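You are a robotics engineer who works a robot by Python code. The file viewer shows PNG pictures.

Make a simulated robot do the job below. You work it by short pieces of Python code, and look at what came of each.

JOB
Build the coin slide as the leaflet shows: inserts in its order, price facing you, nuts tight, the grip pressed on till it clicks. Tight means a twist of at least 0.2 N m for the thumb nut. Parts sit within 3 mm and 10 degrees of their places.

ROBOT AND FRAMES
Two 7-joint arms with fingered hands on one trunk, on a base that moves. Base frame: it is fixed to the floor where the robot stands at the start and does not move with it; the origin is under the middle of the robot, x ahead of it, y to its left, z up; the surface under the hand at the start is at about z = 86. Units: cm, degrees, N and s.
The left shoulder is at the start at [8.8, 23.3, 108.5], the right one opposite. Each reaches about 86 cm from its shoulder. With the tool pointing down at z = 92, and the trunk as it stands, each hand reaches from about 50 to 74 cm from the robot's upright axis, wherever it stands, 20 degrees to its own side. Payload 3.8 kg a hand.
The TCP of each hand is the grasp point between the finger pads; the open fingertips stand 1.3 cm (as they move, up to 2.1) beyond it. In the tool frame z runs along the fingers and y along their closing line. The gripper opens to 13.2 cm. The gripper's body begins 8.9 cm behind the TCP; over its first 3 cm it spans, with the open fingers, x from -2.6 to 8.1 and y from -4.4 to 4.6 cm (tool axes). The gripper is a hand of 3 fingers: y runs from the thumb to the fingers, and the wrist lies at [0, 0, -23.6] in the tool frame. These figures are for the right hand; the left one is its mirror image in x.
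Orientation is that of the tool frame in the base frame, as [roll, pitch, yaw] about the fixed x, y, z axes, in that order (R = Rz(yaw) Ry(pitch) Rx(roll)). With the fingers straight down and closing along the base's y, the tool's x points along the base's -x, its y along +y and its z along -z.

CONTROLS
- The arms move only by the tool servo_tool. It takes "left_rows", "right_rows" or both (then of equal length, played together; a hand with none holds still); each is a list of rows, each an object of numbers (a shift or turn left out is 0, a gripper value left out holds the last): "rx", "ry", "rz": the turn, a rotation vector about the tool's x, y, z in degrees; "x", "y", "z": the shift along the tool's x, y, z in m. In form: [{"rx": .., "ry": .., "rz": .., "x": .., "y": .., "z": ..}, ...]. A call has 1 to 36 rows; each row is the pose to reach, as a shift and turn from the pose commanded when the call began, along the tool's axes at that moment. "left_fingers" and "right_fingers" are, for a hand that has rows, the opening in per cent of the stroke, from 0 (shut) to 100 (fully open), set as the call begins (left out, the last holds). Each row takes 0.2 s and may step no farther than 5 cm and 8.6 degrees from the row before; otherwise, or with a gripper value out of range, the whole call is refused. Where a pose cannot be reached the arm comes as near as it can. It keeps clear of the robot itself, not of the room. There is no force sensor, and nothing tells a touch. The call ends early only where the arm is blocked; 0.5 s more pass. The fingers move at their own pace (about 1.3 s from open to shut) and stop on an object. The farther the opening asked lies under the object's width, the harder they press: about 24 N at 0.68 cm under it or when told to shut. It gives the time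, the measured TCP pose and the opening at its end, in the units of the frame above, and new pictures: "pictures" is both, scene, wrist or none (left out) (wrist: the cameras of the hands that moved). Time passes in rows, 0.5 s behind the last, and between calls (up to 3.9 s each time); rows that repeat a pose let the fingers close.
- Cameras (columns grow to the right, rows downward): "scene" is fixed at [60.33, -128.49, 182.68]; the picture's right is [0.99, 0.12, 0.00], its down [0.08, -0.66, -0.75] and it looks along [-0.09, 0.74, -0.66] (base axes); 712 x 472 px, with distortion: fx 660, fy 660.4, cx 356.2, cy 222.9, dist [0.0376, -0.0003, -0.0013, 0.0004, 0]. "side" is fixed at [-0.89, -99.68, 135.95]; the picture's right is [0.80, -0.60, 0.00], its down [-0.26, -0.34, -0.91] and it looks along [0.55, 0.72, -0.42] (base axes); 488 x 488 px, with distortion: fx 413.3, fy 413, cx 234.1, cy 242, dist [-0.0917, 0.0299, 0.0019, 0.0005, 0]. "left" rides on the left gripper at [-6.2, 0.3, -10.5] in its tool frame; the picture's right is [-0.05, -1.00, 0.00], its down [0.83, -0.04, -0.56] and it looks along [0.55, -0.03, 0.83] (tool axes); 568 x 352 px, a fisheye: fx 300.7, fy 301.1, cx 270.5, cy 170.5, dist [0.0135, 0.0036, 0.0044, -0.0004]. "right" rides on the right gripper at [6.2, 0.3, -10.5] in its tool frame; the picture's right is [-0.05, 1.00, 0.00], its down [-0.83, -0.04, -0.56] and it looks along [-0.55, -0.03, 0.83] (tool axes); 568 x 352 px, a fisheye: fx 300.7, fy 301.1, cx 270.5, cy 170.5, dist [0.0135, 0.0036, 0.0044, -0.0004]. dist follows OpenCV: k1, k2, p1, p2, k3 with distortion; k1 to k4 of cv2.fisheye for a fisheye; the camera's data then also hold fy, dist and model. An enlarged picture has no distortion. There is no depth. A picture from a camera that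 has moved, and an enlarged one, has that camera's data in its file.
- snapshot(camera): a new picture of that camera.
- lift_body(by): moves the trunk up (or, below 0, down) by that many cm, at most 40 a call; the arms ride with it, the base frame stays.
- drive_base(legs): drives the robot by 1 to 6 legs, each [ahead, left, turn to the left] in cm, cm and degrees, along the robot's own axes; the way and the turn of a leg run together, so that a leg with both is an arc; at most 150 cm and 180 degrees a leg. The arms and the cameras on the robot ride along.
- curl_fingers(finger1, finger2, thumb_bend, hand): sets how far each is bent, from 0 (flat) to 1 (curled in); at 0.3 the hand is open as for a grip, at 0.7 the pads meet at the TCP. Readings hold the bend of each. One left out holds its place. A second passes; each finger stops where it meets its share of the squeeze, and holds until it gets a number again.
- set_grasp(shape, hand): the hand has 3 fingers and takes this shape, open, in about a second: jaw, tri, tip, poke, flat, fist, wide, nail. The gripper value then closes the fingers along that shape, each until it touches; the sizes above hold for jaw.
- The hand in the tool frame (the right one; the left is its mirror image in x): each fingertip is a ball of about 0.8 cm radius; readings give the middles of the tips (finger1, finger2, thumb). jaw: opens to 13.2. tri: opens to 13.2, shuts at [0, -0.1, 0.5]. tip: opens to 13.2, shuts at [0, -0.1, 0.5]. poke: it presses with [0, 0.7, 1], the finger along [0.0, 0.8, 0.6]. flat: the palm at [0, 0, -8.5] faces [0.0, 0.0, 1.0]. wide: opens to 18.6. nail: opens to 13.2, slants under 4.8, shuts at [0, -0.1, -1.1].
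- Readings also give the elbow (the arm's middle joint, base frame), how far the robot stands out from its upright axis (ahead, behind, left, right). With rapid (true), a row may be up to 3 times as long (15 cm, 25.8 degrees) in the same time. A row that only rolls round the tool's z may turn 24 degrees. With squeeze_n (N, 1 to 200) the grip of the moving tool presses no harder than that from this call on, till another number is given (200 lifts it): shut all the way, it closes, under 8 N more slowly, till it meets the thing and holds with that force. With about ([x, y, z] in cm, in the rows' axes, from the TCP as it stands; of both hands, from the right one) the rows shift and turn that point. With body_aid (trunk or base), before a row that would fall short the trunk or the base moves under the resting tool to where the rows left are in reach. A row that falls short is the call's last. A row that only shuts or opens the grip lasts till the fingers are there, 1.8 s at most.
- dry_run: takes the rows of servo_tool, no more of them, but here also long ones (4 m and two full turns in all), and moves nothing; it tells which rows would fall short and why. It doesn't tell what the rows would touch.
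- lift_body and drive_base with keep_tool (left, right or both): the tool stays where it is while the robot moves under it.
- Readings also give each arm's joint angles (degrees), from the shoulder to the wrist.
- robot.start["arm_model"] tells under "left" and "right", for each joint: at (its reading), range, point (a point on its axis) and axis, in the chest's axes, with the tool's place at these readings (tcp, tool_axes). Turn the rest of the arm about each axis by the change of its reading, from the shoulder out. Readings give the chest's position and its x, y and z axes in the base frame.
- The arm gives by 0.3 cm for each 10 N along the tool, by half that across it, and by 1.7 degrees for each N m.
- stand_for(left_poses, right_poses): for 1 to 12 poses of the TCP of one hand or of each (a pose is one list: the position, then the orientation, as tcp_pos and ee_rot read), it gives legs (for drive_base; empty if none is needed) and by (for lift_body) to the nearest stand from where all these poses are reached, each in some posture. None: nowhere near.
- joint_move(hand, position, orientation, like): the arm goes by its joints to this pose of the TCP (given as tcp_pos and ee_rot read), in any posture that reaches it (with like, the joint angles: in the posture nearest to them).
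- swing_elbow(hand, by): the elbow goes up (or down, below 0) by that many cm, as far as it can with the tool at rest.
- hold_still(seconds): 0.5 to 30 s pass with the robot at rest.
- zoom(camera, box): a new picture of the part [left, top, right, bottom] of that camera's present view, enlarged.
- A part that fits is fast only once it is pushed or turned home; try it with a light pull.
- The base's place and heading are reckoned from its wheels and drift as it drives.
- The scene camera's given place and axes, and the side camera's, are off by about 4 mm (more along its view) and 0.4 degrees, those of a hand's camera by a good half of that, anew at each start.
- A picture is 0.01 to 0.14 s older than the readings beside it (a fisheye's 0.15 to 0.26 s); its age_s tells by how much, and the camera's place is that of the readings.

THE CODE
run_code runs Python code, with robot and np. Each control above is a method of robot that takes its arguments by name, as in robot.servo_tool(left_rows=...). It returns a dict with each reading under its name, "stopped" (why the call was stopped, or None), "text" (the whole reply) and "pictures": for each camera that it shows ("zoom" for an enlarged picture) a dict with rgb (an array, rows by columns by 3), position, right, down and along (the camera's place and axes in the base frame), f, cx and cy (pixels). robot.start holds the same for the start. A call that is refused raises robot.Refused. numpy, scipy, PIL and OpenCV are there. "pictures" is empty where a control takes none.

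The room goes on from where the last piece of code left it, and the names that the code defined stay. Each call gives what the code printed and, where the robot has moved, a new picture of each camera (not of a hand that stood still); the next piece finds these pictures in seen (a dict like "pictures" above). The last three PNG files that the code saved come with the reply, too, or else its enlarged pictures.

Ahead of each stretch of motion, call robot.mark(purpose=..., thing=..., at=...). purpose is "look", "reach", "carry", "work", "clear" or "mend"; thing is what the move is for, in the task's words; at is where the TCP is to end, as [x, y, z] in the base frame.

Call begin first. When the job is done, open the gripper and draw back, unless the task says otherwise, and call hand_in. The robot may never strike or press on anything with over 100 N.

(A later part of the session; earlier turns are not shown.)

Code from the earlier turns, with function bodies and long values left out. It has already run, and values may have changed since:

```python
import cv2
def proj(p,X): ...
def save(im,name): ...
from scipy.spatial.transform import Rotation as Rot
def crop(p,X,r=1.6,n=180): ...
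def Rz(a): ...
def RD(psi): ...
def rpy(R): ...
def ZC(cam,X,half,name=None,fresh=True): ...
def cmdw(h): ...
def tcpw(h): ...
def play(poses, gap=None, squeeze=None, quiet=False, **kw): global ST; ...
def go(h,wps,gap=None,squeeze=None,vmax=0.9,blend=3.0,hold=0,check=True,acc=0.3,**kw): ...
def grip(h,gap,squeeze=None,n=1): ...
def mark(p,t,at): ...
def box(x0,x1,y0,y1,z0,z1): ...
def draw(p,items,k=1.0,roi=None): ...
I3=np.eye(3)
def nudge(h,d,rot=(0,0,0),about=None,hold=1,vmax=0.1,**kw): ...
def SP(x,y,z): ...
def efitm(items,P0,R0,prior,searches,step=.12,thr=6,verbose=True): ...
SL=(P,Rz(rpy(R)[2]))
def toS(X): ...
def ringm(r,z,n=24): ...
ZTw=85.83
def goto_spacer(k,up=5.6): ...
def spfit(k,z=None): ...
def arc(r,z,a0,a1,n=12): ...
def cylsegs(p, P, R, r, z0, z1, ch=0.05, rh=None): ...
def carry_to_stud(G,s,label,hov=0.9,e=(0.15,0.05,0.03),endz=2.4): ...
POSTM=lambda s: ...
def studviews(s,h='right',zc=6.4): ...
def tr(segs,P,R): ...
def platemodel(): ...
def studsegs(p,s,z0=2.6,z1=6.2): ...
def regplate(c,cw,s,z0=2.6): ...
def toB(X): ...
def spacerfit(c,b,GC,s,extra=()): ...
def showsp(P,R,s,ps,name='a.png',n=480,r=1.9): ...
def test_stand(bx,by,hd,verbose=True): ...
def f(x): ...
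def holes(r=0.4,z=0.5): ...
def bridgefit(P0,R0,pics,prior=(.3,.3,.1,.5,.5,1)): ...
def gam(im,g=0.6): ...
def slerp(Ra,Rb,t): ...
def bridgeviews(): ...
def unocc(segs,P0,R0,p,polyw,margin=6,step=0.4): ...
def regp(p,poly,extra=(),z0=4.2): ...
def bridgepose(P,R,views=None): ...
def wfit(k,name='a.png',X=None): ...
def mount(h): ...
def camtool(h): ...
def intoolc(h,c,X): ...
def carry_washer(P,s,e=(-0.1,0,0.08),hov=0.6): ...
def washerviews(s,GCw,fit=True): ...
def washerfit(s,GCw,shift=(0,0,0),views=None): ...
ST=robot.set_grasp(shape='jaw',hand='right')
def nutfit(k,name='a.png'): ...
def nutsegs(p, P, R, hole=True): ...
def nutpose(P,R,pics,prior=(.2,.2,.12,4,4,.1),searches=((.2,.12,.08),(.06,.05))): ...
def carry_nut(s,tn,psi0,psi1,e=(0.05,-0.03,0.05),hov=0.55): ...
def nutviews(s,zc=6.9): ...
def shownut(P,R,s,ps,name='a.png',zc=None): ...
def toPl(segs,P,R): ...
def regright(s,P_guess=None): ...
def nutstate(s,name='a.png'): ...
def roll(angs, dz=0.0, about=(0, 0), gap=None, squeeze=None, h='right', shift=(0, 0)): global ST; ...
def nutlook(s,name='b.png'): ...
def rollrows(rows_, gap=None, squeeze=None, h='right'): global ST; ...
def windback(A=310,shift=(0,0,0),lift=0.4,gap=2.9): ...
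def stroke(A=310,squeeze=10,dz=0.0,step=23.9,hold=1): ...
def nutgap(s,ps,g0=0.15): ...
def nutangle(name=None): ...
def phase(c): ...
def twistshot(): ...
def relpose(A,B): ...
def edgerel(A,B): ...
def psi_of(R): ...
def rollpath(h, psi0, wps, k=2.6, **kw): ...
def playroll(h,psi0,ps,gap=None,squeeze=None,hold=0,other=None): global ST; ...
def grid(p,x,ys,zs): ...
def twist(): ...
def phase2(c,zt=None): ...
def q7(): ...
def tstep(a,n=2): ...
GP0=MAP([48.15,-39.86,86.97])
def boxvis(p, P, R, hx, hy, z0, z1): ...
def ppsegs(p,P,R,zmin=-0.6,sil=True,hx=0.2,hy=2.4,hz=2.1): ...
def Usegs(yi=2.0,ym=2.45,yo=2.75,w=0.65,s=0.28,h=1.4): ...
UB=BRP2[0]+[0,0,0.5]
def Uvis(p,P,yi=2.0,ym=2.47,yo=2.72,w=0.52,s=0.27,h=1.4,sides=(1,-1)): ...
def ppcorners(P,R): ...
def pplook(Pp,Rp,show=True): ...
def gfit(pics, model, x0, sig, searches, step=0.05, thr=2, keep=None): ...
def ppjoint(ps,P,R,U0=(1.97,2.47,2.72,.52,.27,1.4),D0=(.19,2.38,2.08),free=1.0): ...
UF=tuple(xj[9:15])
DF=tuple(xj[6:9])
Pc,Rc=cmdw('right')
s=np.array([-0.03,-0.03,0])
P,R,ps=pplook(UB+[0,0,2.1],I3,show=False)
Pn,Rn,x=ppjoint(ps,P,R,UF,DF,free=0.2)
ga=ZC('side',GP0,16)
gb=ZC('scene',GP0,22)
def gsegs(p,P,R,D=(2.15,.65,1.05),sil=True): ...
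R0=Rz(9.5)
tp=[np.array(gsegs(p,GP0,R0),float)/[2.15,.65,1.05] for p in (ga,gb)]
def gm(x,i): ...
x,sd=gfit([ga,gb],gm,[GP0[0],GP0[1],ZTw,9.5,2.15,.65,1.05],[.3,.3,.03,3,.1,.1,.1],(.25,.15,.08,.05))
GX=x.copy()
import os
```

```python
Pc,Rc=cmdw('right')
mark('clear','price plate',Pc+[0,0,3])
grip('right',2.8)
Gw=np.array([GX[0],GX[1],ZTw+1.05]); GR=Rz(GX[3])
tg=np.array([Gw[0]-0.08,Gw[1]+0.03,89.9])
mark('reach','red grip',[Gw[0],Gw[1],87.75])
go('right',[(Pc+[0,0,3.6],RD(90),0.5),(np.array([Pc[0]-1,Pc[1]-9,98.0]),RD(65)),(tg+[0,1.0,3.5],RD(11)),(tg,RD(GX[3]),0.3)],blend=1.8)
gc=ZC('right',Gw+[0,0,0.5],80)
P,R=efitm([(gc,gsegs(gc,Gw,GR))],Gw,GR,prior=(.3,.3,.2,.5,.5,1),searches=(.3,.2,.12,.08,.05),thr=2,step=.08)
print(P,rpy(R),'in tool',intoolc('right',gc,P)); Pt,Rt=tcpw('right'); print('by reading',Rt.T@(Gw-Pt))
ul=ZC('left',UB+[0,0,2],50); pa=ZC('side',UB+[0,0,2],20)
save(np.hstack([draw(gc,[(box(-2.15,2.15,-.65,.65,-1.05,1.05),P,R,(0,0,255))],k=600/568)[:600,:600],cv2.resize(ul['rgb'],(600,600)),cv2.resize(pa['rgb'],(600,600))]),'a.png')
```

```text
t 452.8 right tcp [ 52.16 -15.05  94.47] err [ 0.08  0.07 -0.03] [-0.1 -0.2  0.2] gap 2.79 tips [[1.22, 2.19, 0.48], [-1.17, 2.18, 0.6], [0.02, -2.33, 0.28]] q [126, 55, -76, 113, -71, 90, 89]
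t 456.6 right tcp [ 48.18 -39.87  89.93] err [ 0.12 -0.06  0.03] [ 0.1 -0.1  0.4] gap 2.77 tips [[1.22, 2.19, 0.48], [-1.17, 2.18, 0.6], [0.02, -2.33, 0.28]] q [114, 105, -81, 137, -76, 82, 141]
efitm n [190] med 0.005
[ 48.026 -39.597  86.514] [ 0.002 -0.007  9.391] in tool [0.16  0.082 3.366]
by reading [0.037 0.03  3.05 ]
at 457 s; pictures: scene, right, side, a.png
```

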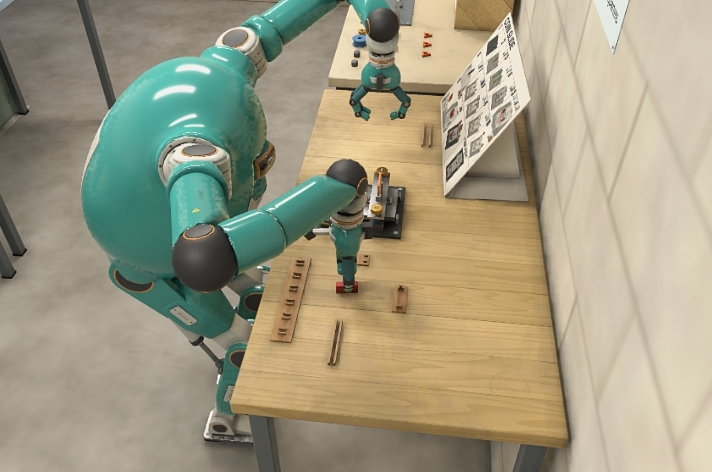

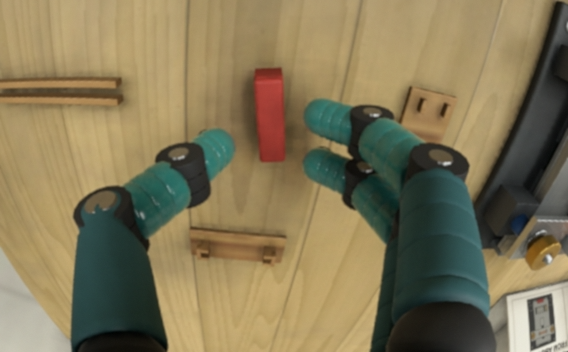

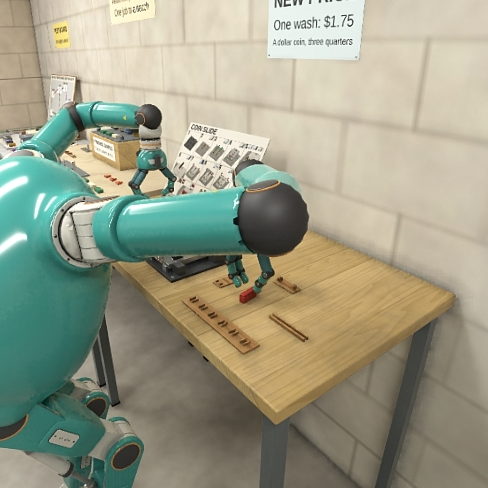

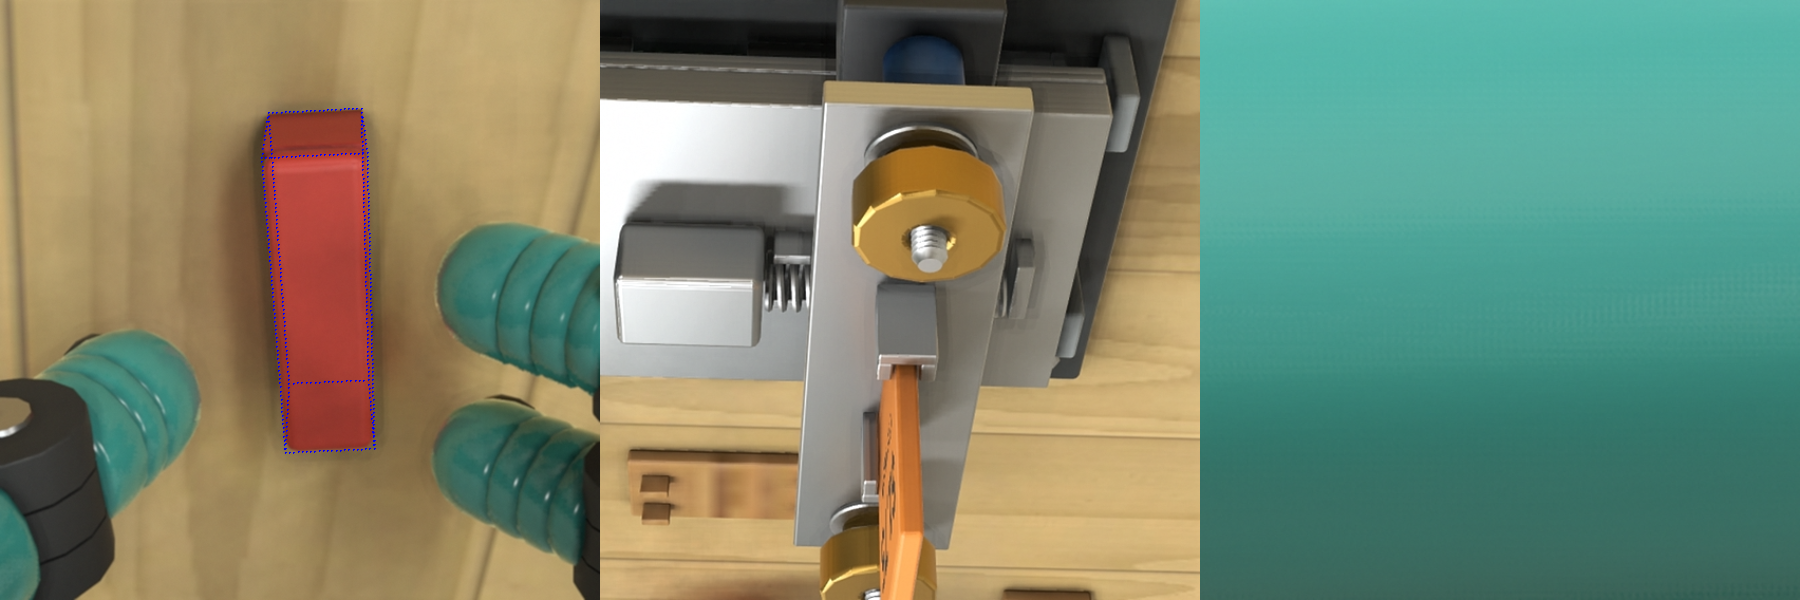

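```python
Pc,Rc=cmdw('right'); sh=Rc@[0.12,0.13,0]
go('right',[(Pc+sh+[0,0,-0.8],RD(GX[3]-0.3)),(Pc+sh+[0,0,-2.2],RD(GX[3]-0.3),0.2)],gap=2.2,vmax=0.25,blend=0.4)
gc=ZC('right',Gw+[0,0,0.5],90); Pt,Rt=tcpw('right')
P0=gc['position']+Rt@(np.array([0,-0.05,1.1])-camtool('right'))
P,R=efitm([(gc,gsegs(gc,P0,GR))],P0,GR,prior=(.3,.3,.2,.5,.5,1),searches=(.3,.2,.12,.08,.05),thr=2,step=.08)
print(P,rpy(R),'in tool',intoolc('right',gc,P)); print('by reading',Rt.T@(Gw-Pt))
ga=ZC('side',Gw+[0,0,.5],16); gb=ZC('scene',Gw+[0,0,.5],22)
its=[(box(-2.15,2.15,-.65,.65,-1.05,1.05),Gw,GR,(0,0,255))]
def ballsegs(p,h='right'):
    Pt,Rt=tcpw(h); out=[]
    for t in ST[h+'_fingertips']:
        X=Pt+Rt@np.array(t); d=X-p['position']; d/=np.linalg.norm(d); u=np.cross(d,[0,0,1.]); u/=np.linalg.norm(u); v=np.cross(d,u); a=np.linspace(0,2*np.pi,25)
        q=X+0.8*(np.cos(a)[:,None]*u+np.sin(a)[:,None]*v); out+=list(zip(q[:-1],q[1:]))
    return (out,np.zeros(3),I3,(255,255,0))
save(np.hstack([draw(gc,[(box(-2.15,2.15,-.65,.65,-1.05,1.05),P,R,(0,0,255))],k=600/568)[:600,:600]]+[(lambda q:draw(q,its+[ballsegs(q)]))(crop(p,Gw+[0,0,.5],3.2,600)) for p in (ga,gb)]),'a.png')
```

```text
t 457.7 right tcp [ 48.17 -39.69  87.79] err [0.25 0.01 0.09] [ 0.  -0.1  0.2] gap 2.01 tips [[1.19, 1.83, 0.63], [-1.15, 1.86, 0.5], [-0.02, -2.02, 0.34]] q [112, 104, -83, 138, -80, 79, 143]
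efitm n [189] med 0.005
[ 48.121 -39.698  86.671] [-0.034  0.006  9.215] in tool [ 0.059 -0.03   1.089]
by reading [ 0.054 -0.144  0.91 ]
at 458 s; pictures: scene, right, side, a.png
```

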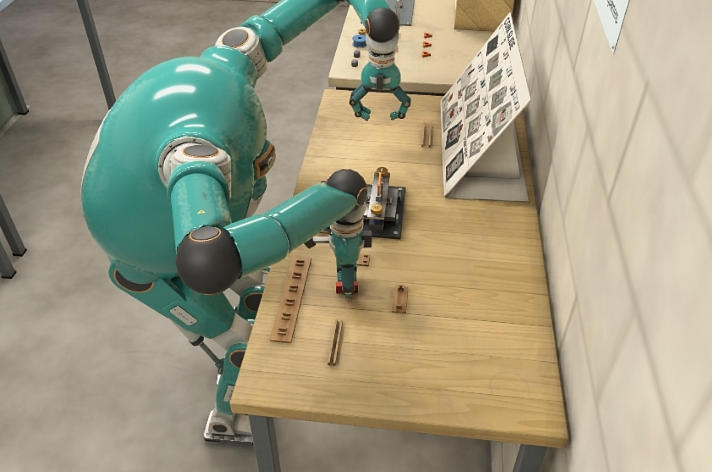

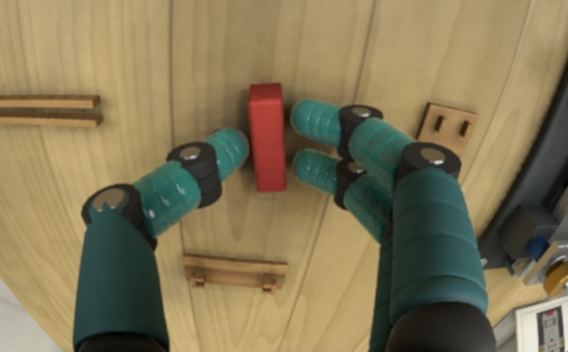

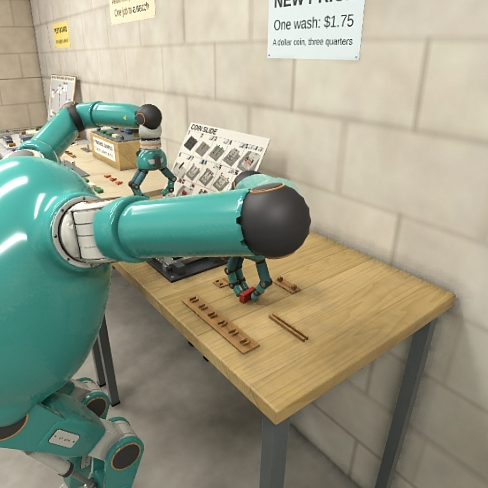

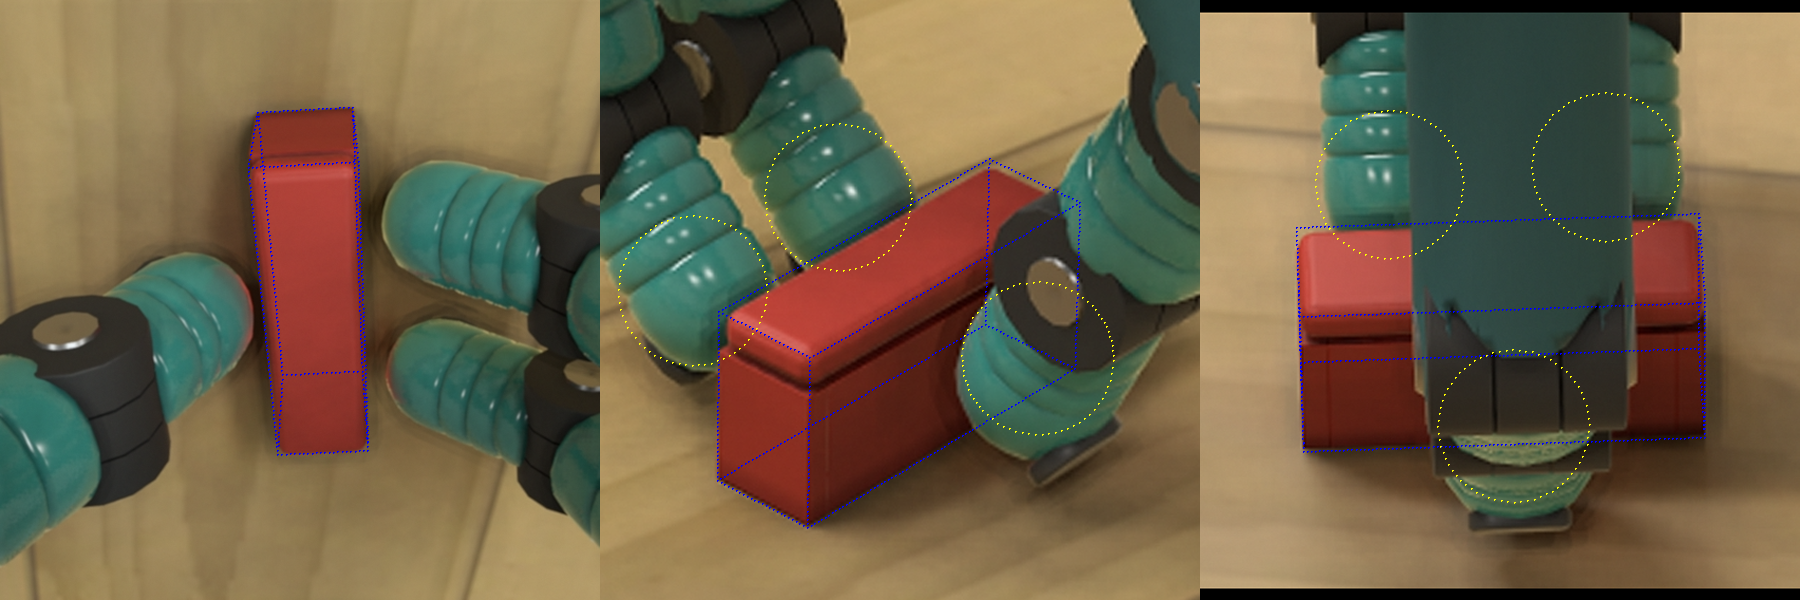

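```python
grip('right',0,squeeze=20)
Pc,Rc=cmdw('right')
TB=SP(-8.21,0,2.8); print(TB)
tg=TB+[-0.2,0,2.7]
mark('carry','red grip',TB+[0,0,0.4])
go('right',[(Pc+[0,0,3.5],Rc,0.5),(np.array([tg[0]+2.5,tg[1]-9,96.0]),RD(65)),(tg+[0,-0.5,1.6],RD(90)),(tg,RD(90),0.25)],blend=1.6)
Pt,Rt=tcpw('right'); Gp=Pt+Rt@[0.05,-0.08,0.95]
gc=ZC('right',Gp+[0,0,-0.8],100); ul=ZC('left',TB+[0,0,0.5],45); pa=ZC('side',TB+[0,0,0.5],18); pb=ZC('scene',TB+[0,0,0.5],26)
save(np.hstack([cv2.resize(p['rgb'],(500,500)) for p in (gc,ul)]+[crop(p,TB+[0,0,0.5],3.5,500)['rgb'] for p in(pa,pb)]),'a.png')
```

```text
t 459.0 right tcp [ 48.18 -39.69  87.8 ] err [0.26 0.01 0.1 ] [ 0.  -0.1  0.2] gap 0.86 tips [[1.23, 1.08, 0.54], [-1.18, 1.08, 0.5], [-0.02, -1.31, 0.4]] q [112, 104, -83, 138, -80, 79, 143]
[ 39.449 -14.945  91.598]
t 462.6 right tcp [ 39.16 -15.12  94.39] err [-0.09 -0.17  0.09] [-0.1 -0.   0.1] gap 0.81 tips [[1.23, 1.08, 0.54], [-1.18, 1.08, 0.5], [-0.02, -1.31, 0.4]] q [132, 54, -74, 136, -68, 83, 116]
at 463 s; pictures: scene, right, side, a.png
```

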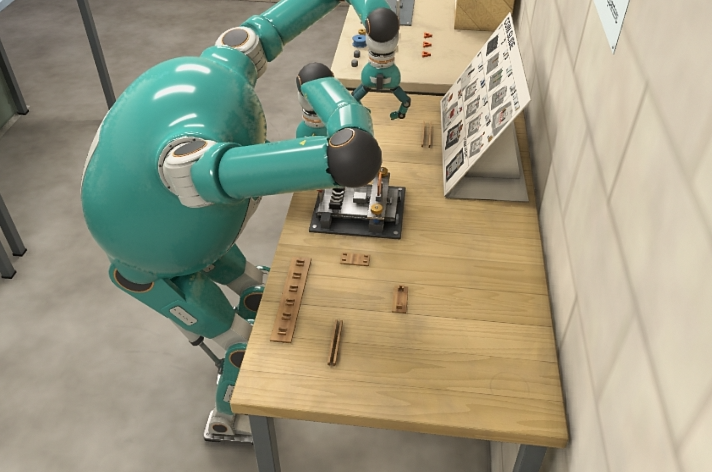

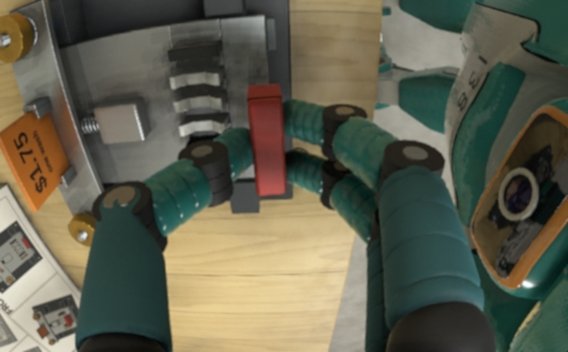

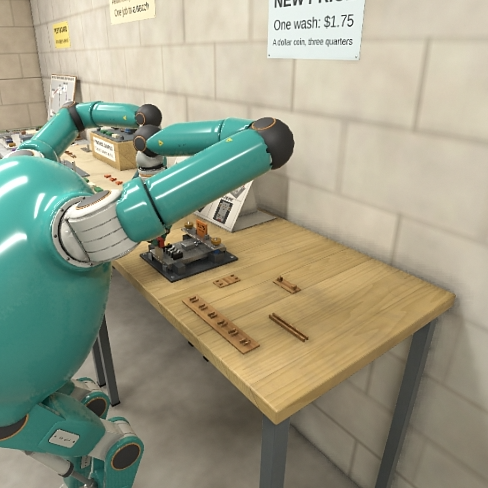

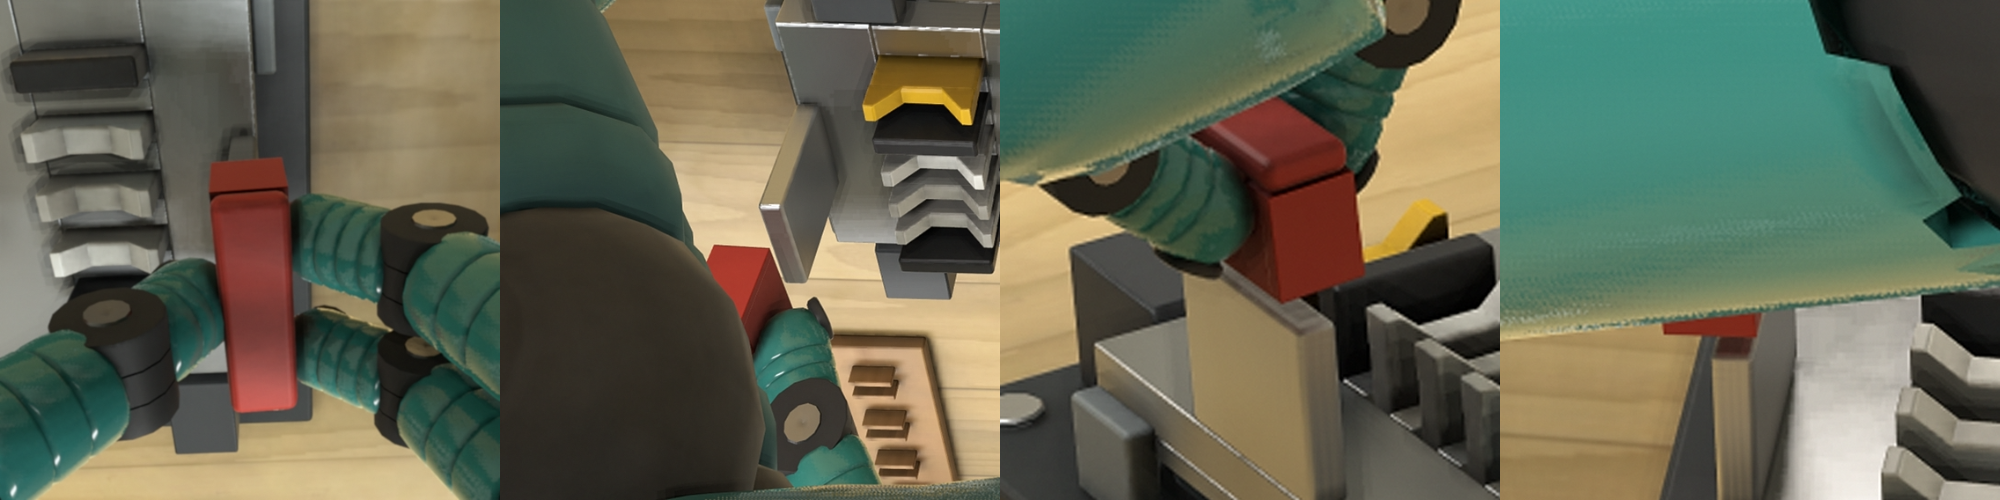

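```python
print(SL)
def gcorners(P,R): return np.array([P+R@[x,y,z] for x in(-.65,.65) for y in(-2.15,2.15) for z in(-1.05,1.05)])
def gedges(p,P,R):
    out=[]
    for a,b,n in boxvis(p,P,R,.65,2.15,-1.05,0.55):
        if a[2]>0.5 and b[2]>0.5: continue
        out.append((a,b))
    c=R.T@(p['position']-P)
    for a,b,n in boxvis(p,P,R,.62,2.12,0.55,1.0):
        if n==1 and a[2]>0.9:
            d=(b-a)/np.linalg.norm(b-a); out.append((a+0.2*d,b-0.2*d))
    return out
def glook(Gp,Gr,free=1.0,TD=(0.25,1.8),half=(70,36,16,22),cams=('right','left','side','scene')):
    X=(Gp+TB)/2-[0,0,0.4]; ps=[]
    for c,h in zip(('right','left','side','scene'),half):
        if c not in cams: continue
        p=ZC(c,X+([0,-1,0] if c=='right' else 0),h); p=dict(p)
        if c=='right':
            pass
        ps.append(p)
    gt=[np.array(gedges(p,Gp,Gr),float) for p in ps]
    tt=[np.array([(a,b) for a,b,n in boxvis(p,TB,I3,TD[0],TD[1],-2.8,0) if n==1 and max(a[2],b[2])>-1 ],float)/[TD[0],TD[1],1] for p in ps]
    st=[np.array([([-0.26,y0,-2.8],[-0.26,y1,-2.8]) for y0,y1 in((-3.6,-2.2),(2.2,3.6))]) for p in ps]
    def model(x,i):
        Rg=Rot.from_rotvec(np.radians(x[3:6])).as_matrix()@Gr
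        A=Gp+x[:3]+gt[i]@Rg.T; B=TB+(tt[i]*[x[6],x[7],1])@Rz(x[8]).T
        return np.concatenate([A,B])+x[9+3*i:12+3*i]
    def keep(i,idx,X):
        hull=cv2.convexHull(proj(ps[i],gcorners(Gp,Gr)).astype(np.float32)); uv=proj(ps[i],X)
        return np.array([k<len(gt[i]) or cv2.pointPolygonTest(hull,(float(u),float(v)),True)<-6 for k,(u,v) in zip(idx,uv)])
    x0=[0]*6+list(TD)+[0]+[0]*(3*len(ps)); sig=[.25]*3+[2]*3+[.02*free,.04*free,0.3]+sum([[.15]*3 if p['cam']=='right' else [.06]*3 for p in ps],[])
    x,sd=gfit(ps,model,x0,sig,(.25,.18,.12,.08,.05),keep=keep)
    Pn=Gp+x[:3]; Rn=Rot.from_rotvec(np.radians(x[3:6])).as_matrix()@Gr
    print('tab',x[6:9].round(3),'cams',x[9:].round(2)); print('grip centre',(Pn-TB).round(3),'+-',sd[:6].round(3),rpy(Rn).round(2),'bottom ends',[(Pn+Rn@[0,y,-1.05]-TB).round(3) for y in(1.8,-1.8)])
    ims=[draw(p,[(model(x,i),np.zeros(3),I3,(0,255,255))],k=500/p['rgb'].shape[0]) for i,p in enumerate(ps)]
    save(np.hstack([im[:500,(im.shape[1]-500)//2:(im.shape[1]-500)//2+500] for im in ims]),'a.png')
    return Pn,Rn,x,ps
Gn,Grn,xg,ps=glook(Gp,I3)
```

```text
(array([ 47.659, -14.968,  87.598]), array([[ 1.   ,  0.003,  0.   ],
       [-0.003,  1.   , -0.   ],
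       [-0.   ,  0.   ,  1.   ]]))
gfit n [197, 250, 293, 124] med 0.005
tab [ 0.272  1.796 -0.231] cams [ 0.    0.14  0.17 -0.02 -0.06  0.11  0.03 -0.03 -0.03  0.01 -0.   -0.01]
grip centre [-0.304 -0.389  2.017] +- [0.011 0.029 0.02  0.467 0.445 0.188] [-0.26 -1.91  1.1 ] bottom ends [array([-0.303,  1.406,  0.96 ]), array([-0.235, -2.193,  0.976])]
at 463 s; pictures: a.png
```

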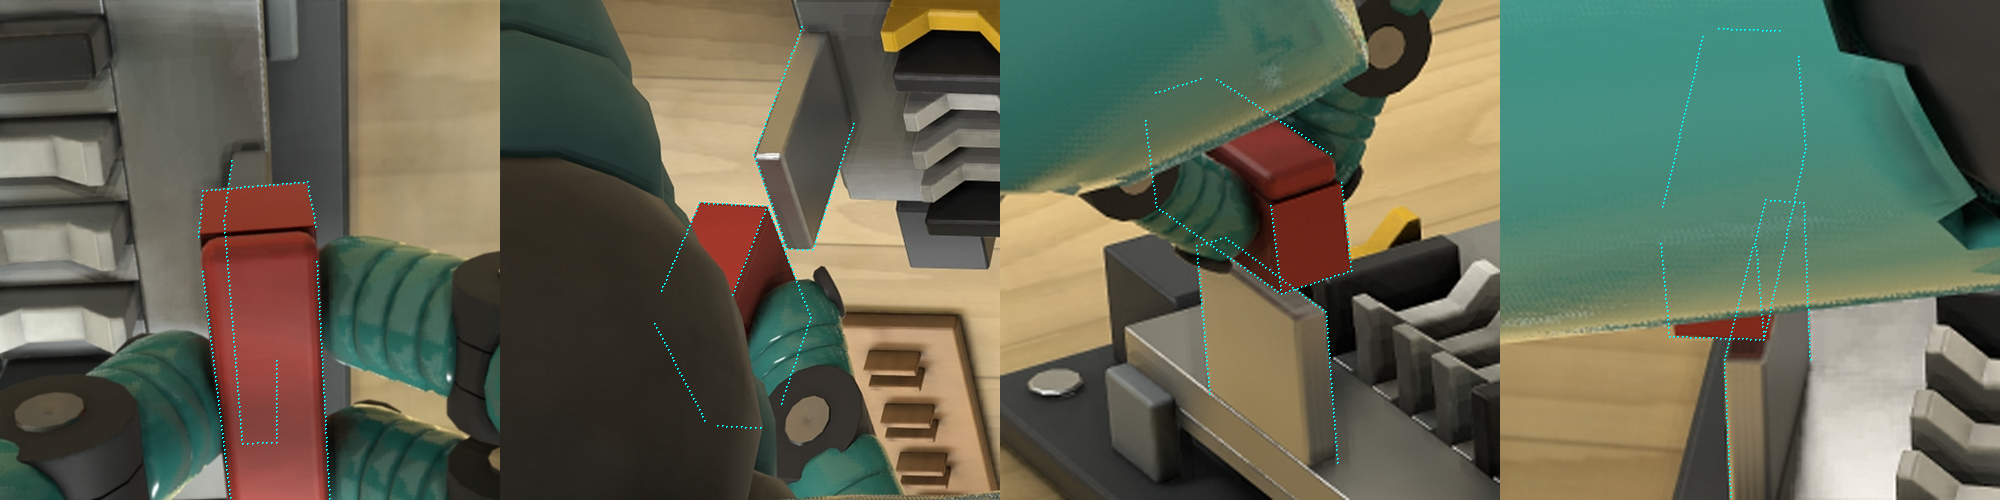

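```python
Rtab=Rz(-0.2)
Bc=Gn+Grn@[0,0,-1.05]; rv=Rot.from_matrix(Rtab@Grn.T).as_rotvec(degrees=True); d=TB+[0,0,0.22]-Bc; print(rv,d)
nudge('right',d,rot=rv,about=Bc,vmax=0.08)
Gn,Grn,xg,ps=glook(TB+[0,0,1.27],Rtab,TD=(0.275,1.8))
```

```text
[ 0.242  1.911 -1.295] [ 0.269  0.393 -0.748]
t 463.8 right tcp [ 39.52 -14.69  93.72] err [-0.07 -0.13  0.17] [-0.2 -0.2  0.2] gap 0.81 tips [[1.23, 1.08, 0.54], [-1.18, 1.08, 0.5], [-0.02, -1.31, 0.4]] q [130, 53, -75, 135, -68, 83, 115]
gfit n [226, 238, 269, 90] med 0.006
tab [ 0.281  1.774 -0.231] cams [ 0.06  0.07  0.13 -0.01 -0.03  0.04  0.02 -0.04 -0.05  0.   -0.   -0.  ]
grip centre [0.129 0.174 1.314] +- [0.012 0.032 0.04  0.341 0.434 0.192] [ 0.92 -0.68 -0.68] bottom ends [array([0.162, 1.99 , 0.293]), array([ 0.12 , -1.609,  0.235])]
at 464 s; pictures: scene, right, side, a.png
```

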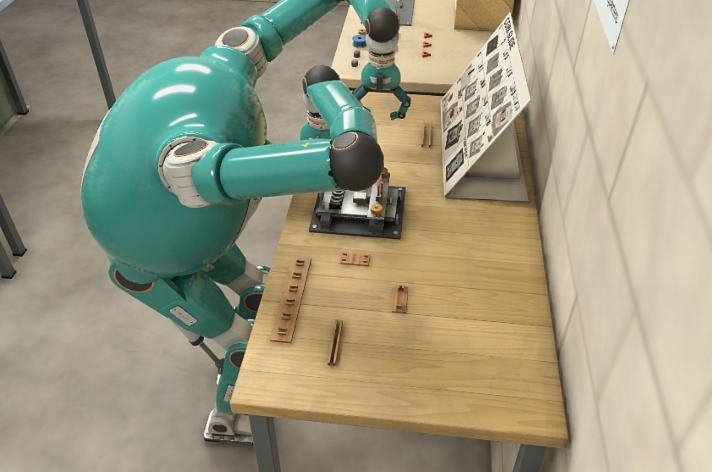

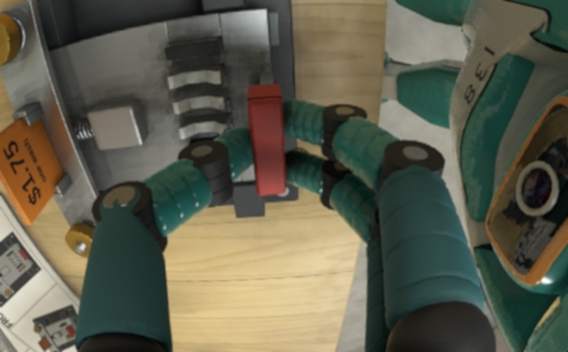

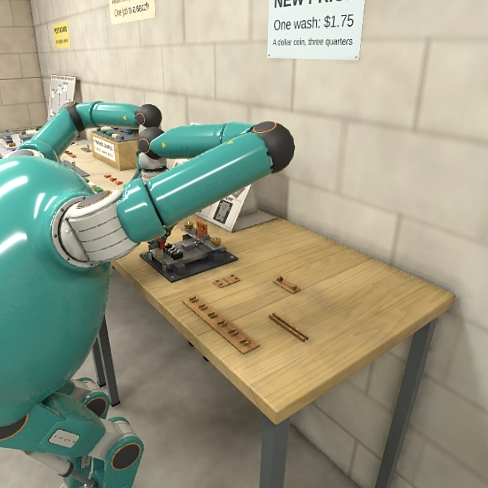

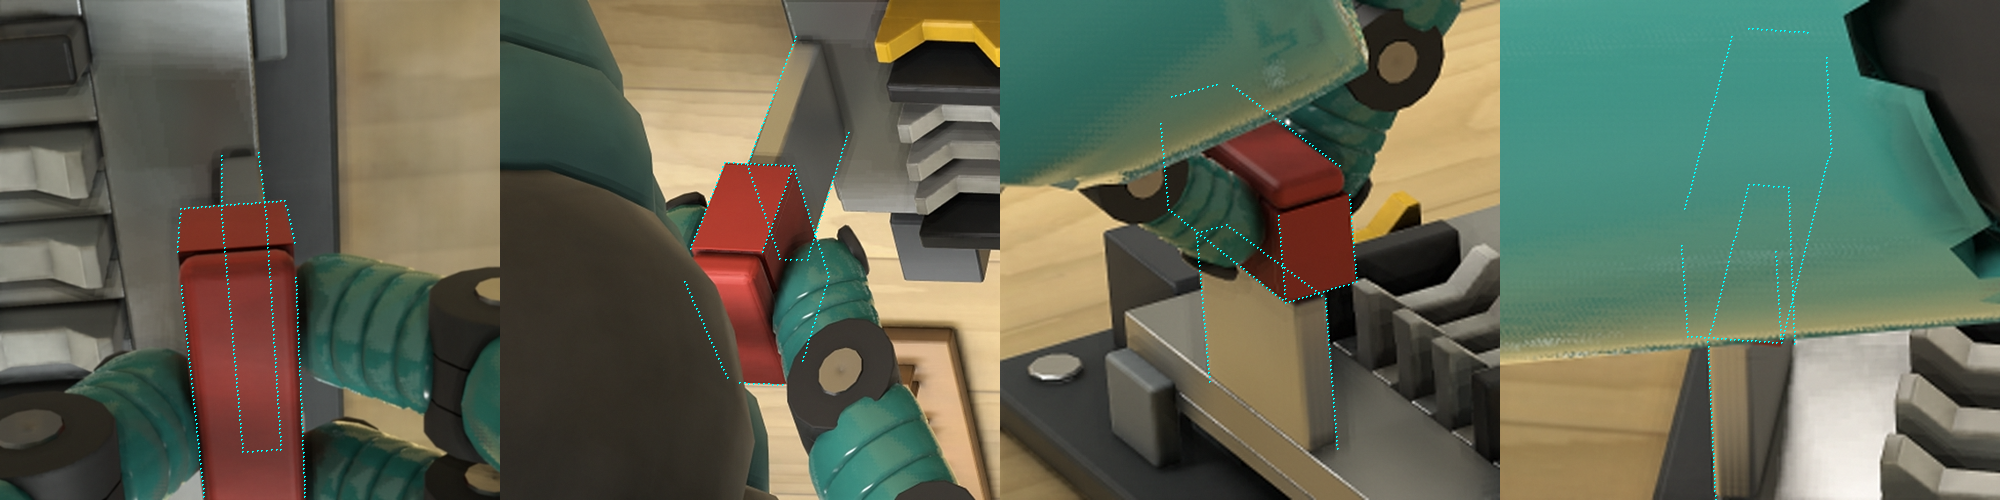

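```python
pa=ZC('side',TB+[0,0,-0.3],13); ul=ZC('left',TB+[0,1,-0.5],24); gc=ZC('right',TB+[0,-1.8,-0.5],38)
out=[]
for p,i in ((gc,0),(ul,1),(pa,2)):
    off=xg[9+3*i:12+3*i]; q=dict(p); q['rgb']=gam(p['rgb']) if p['cam']!='side' else p['rgb']
    out.append(draw(q,[(box(-.28,.28,-1.8,1.8,-2.8,0),TB+off,Rtab,(0,255,0)),(gedges(p,Gn,Grn),Gn+off,Grn,(0,255,255))],k=660/p['rgb'].shape[0])[:660,:660])
save(np.hstack(out),'a.png'); save(np.hstack([cv2.resize(p['rgb'],(660,660)) for p in (gc,ul,pa)]),'b.png')
```

```text
at 464 s; pictures: a.png, b.png
```

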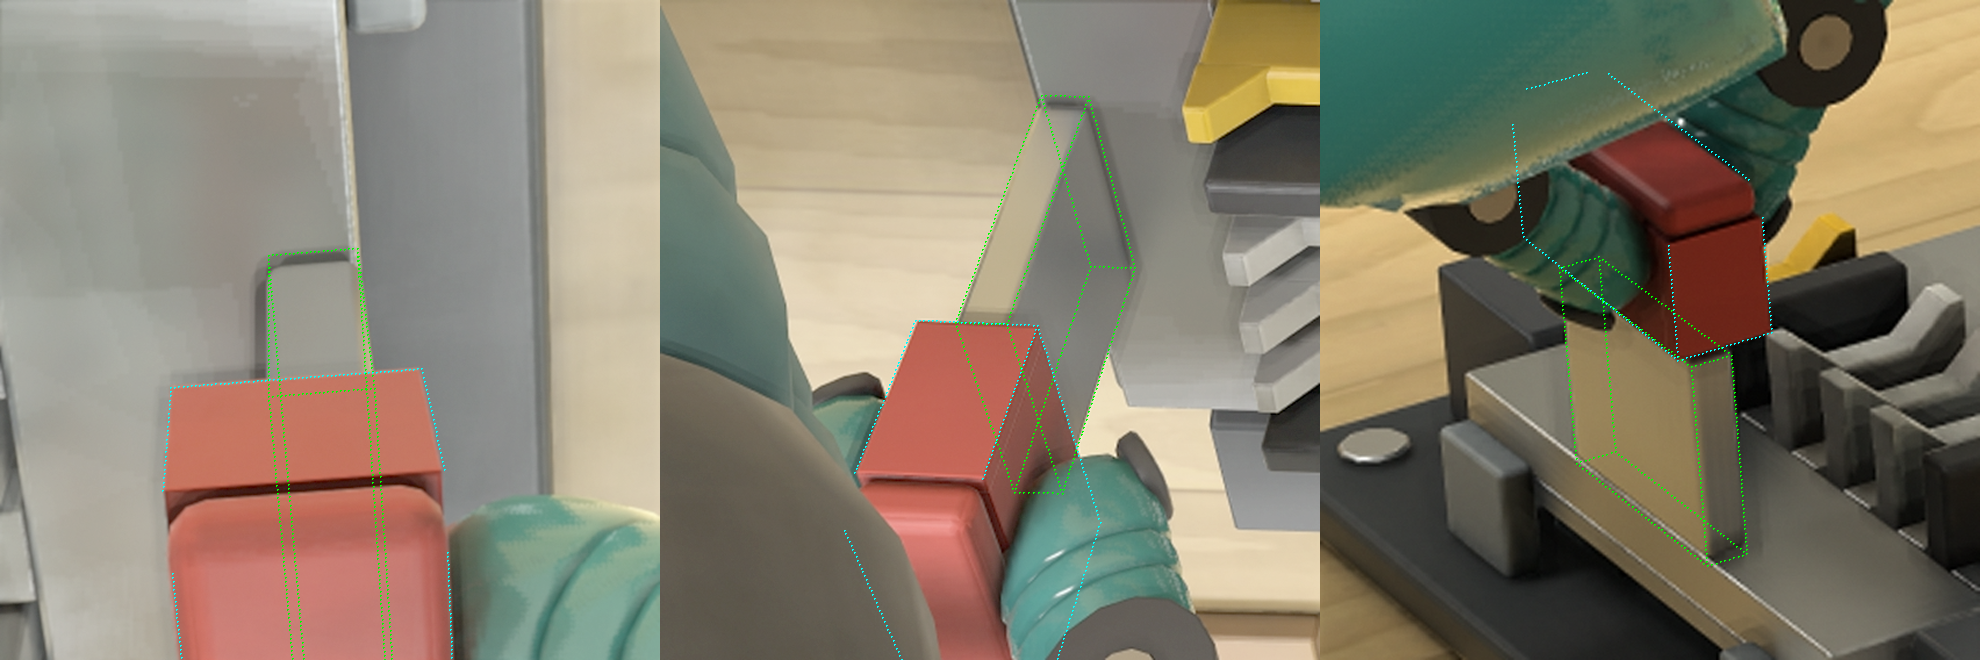

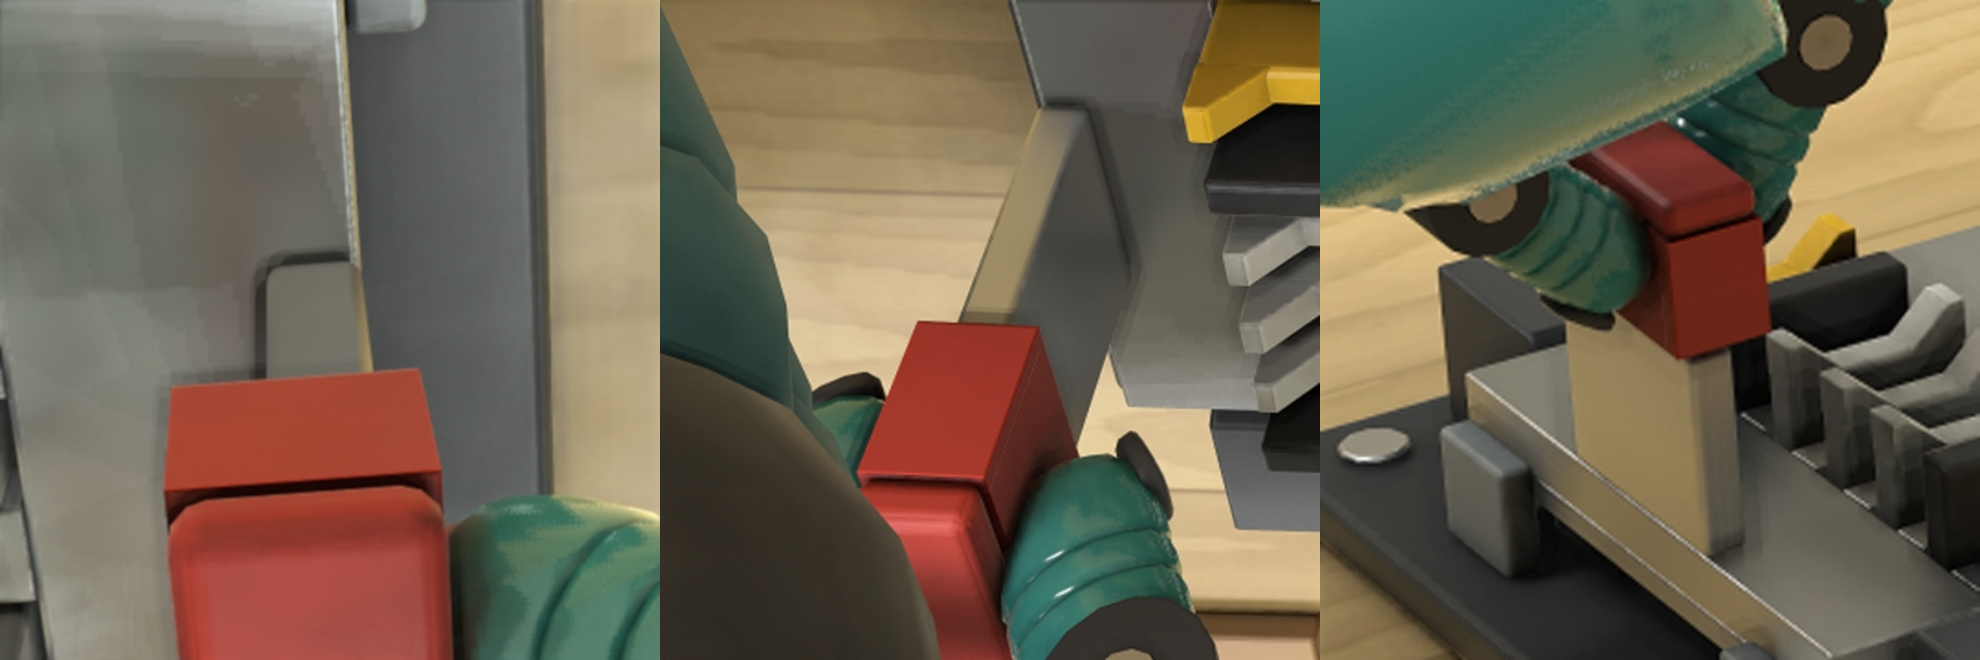

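```python
Bc=Gn+Grn@[0,0,-1.05]
nudge('right',[-0.125,-0.17,-0.15],rot=(-0.4,0.5,0.35),about=Bc,vmax=0.03)
Gn,Grn,xg,ps=glook(TB+[0,0,1.15],Rtab,TD=(0.28,1.79),free=0.3,cams=('right','left','side'))
```

```text
t 464.9 right tcp [ 39.36 -14.77  93.41] err [-0.12 -0.05  0.01] [ 0.1 -0.3  0.3] gap 0.82 tips [[1.23, 1.08, 0.54], [-1.18, 1.08, 0.5], [-0.02, -1.31, 0.4]] q [130, 53, -75, 135, -68, 82, 115]
gfit n [226, 257, 277] med 0.007
tab [ 0.279  1.787 -0.274] cams [-0.01 -0.01  0.22  0.01 -0.05  0.04  0.01 -0.04 -0.08]
grip centre [0.095 0.138 1.109] +- [0.014 0.039 0.045 0.35  0.449 0.189] [-0.05  0.28  0.25] bottom ends [array([0.082, 1.937, 0.058]), array([ 0.097, -1.663,  0.061])]
at 465 s; pictures: scene, side, a.png
```

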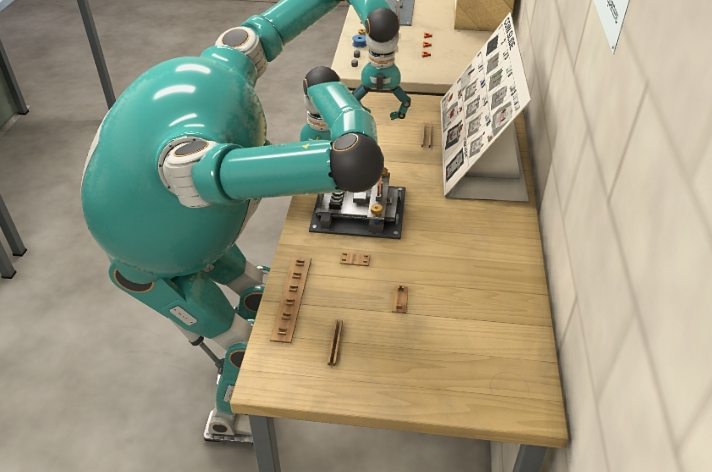

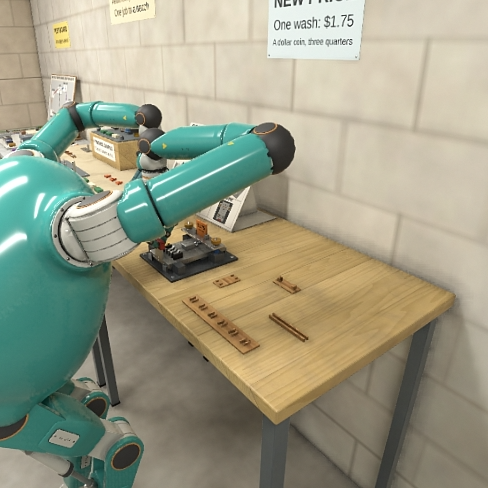

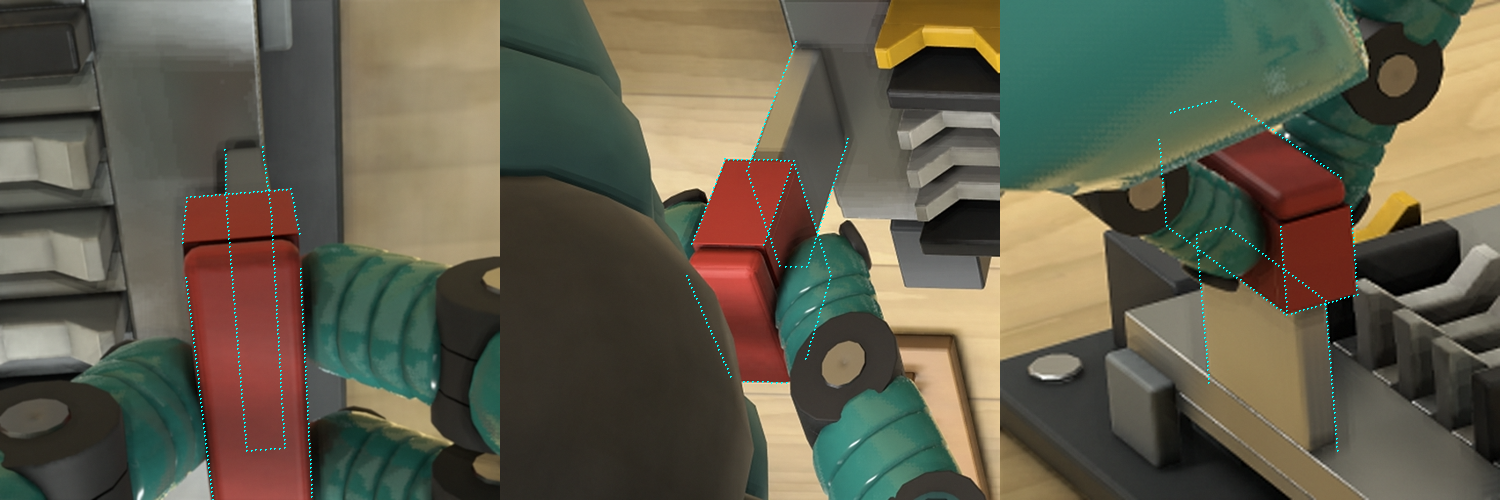

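```python
Pc,Rc=cmdw('right'); s=np.array([-0.09,-0.13,0]); Q=Rz(-0.3)
play({'right':[(Pc+s*0.6+[0,0,0.02],Q@Rc),(Pc+s+[0,0,0.02],Q@Rc),(Pc+s+[0,0,-0.03],Q@Rc),(Pc+s+[0,0,-0.15],Q@Rc),(Pc+s+[0,0,-0.3],Q@Rc),(Pc+s+[0,0,-0.38],Q@Rc)]})
Gn,Grn,xg,ps=glook(TB+[0.02,0.02,0.85],Rtab,TD=(0.28,1.79),free=0.3,cams=('right','left','side'))
```

```text
t 466.2 right tcp [ 39.38 -14.84  93.19] err [-0.01  0.01  0.17] [-0.1 -0.2  0.2] gap 0.82 tips [[1.23, 1.08, 0.54], [-1.18, 1.08, 0.5], [-0.02, -1.31, 0.4]] q [130, 53, -75, 135, -69, 82, 115]
gfit n [211, 258, 288] med 0.007
tab [ 0.28   1.787 -0.244] cams [-0.    0.16  0.13  0.01 -0.07  0.05  0.03 -0.05 -0.07]
grip centre [-0.08  -0.137  0.844] +- [0.017 0.043 0.045 0.297 0.424 0.183] [-0.69  0.52  0.21] bottom ends [array([-0.097,  1.65 , -0.228]), array([-0.083, -1.95 , -0.184])]
at 466 s; pictures: scene, right, side, a.png
```

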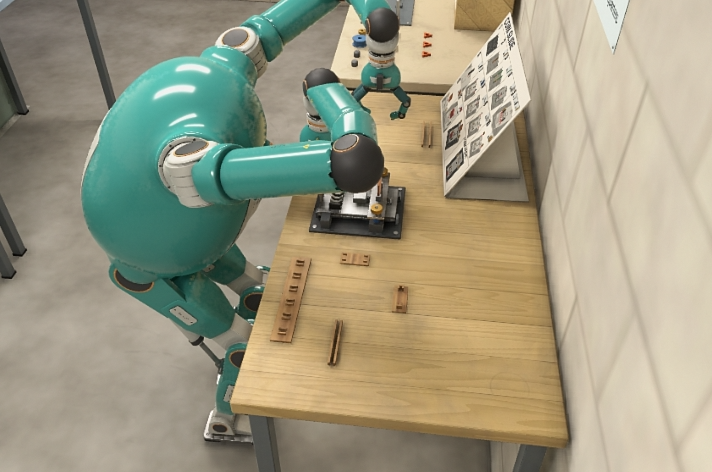

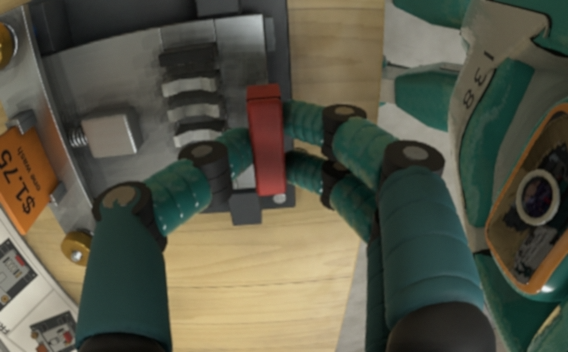

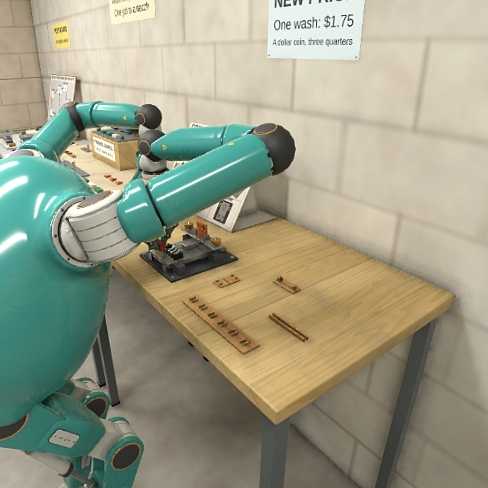

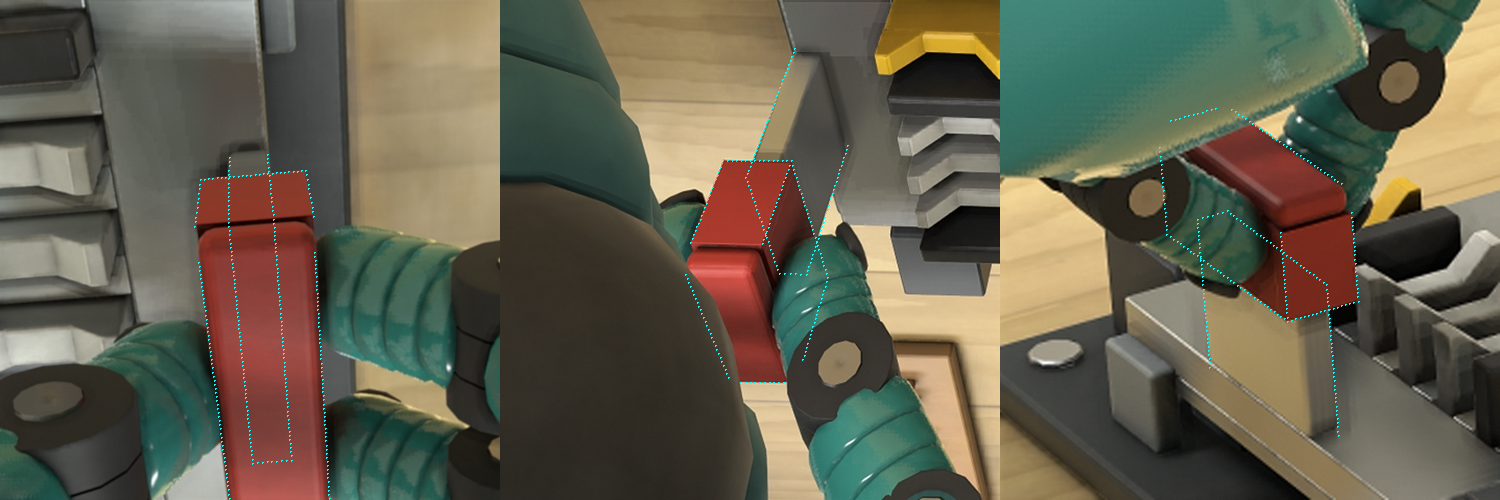

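```python
mark('work','red grip',TB+[0,0,0.4])
Pc,Rc=cmdw('right'); s=np.array([0.05,0.07,0])
play({'right':[(Pc+s*min(1,k/2)+[0,0,-z],Rc) for k,z in enumerate((0.06,0.2,0.4,0.58,0.68),1)]})
Gn,Grn,xg,ps=glook(TB+[-0.03,-0.05,0.25],Rtab,TD=(0.28,1.79),free=0.3)
```

```text
t 467.6 right tcp [ 39.47 -14.76  92.46] err [0.03 0.02 0.12] [-0.1 -0.2  0.2] gap 0.82 tips [[1.23, 1.08, 0.54], [-1.18, 1.08, 0.5], [-0.02, -1.31, 0.4]] q [129, 53, -76, 135, -70, 82, 116]
gfit n [189, 216, 269, 102] med 0.009
tab [ 0.28   1.788 -0.224] cams [ 0.11  0.15  0.18  0.   -0.07  0.06  0.02 -0.03 -0.06  0.02 -0.02 -0.03]
grip centre [ 0.028 -0.067  0.135] +- [0.014 0.034 0.04  0.303 0.424 0.182] [-0.69  0.33  0.29] bottom ends [array([ 0.013,  1.72 , -0.937]), array([ 0.032, -1.879, -0.893])]
at 468 s; pictures: scene, right, side, a.png
```

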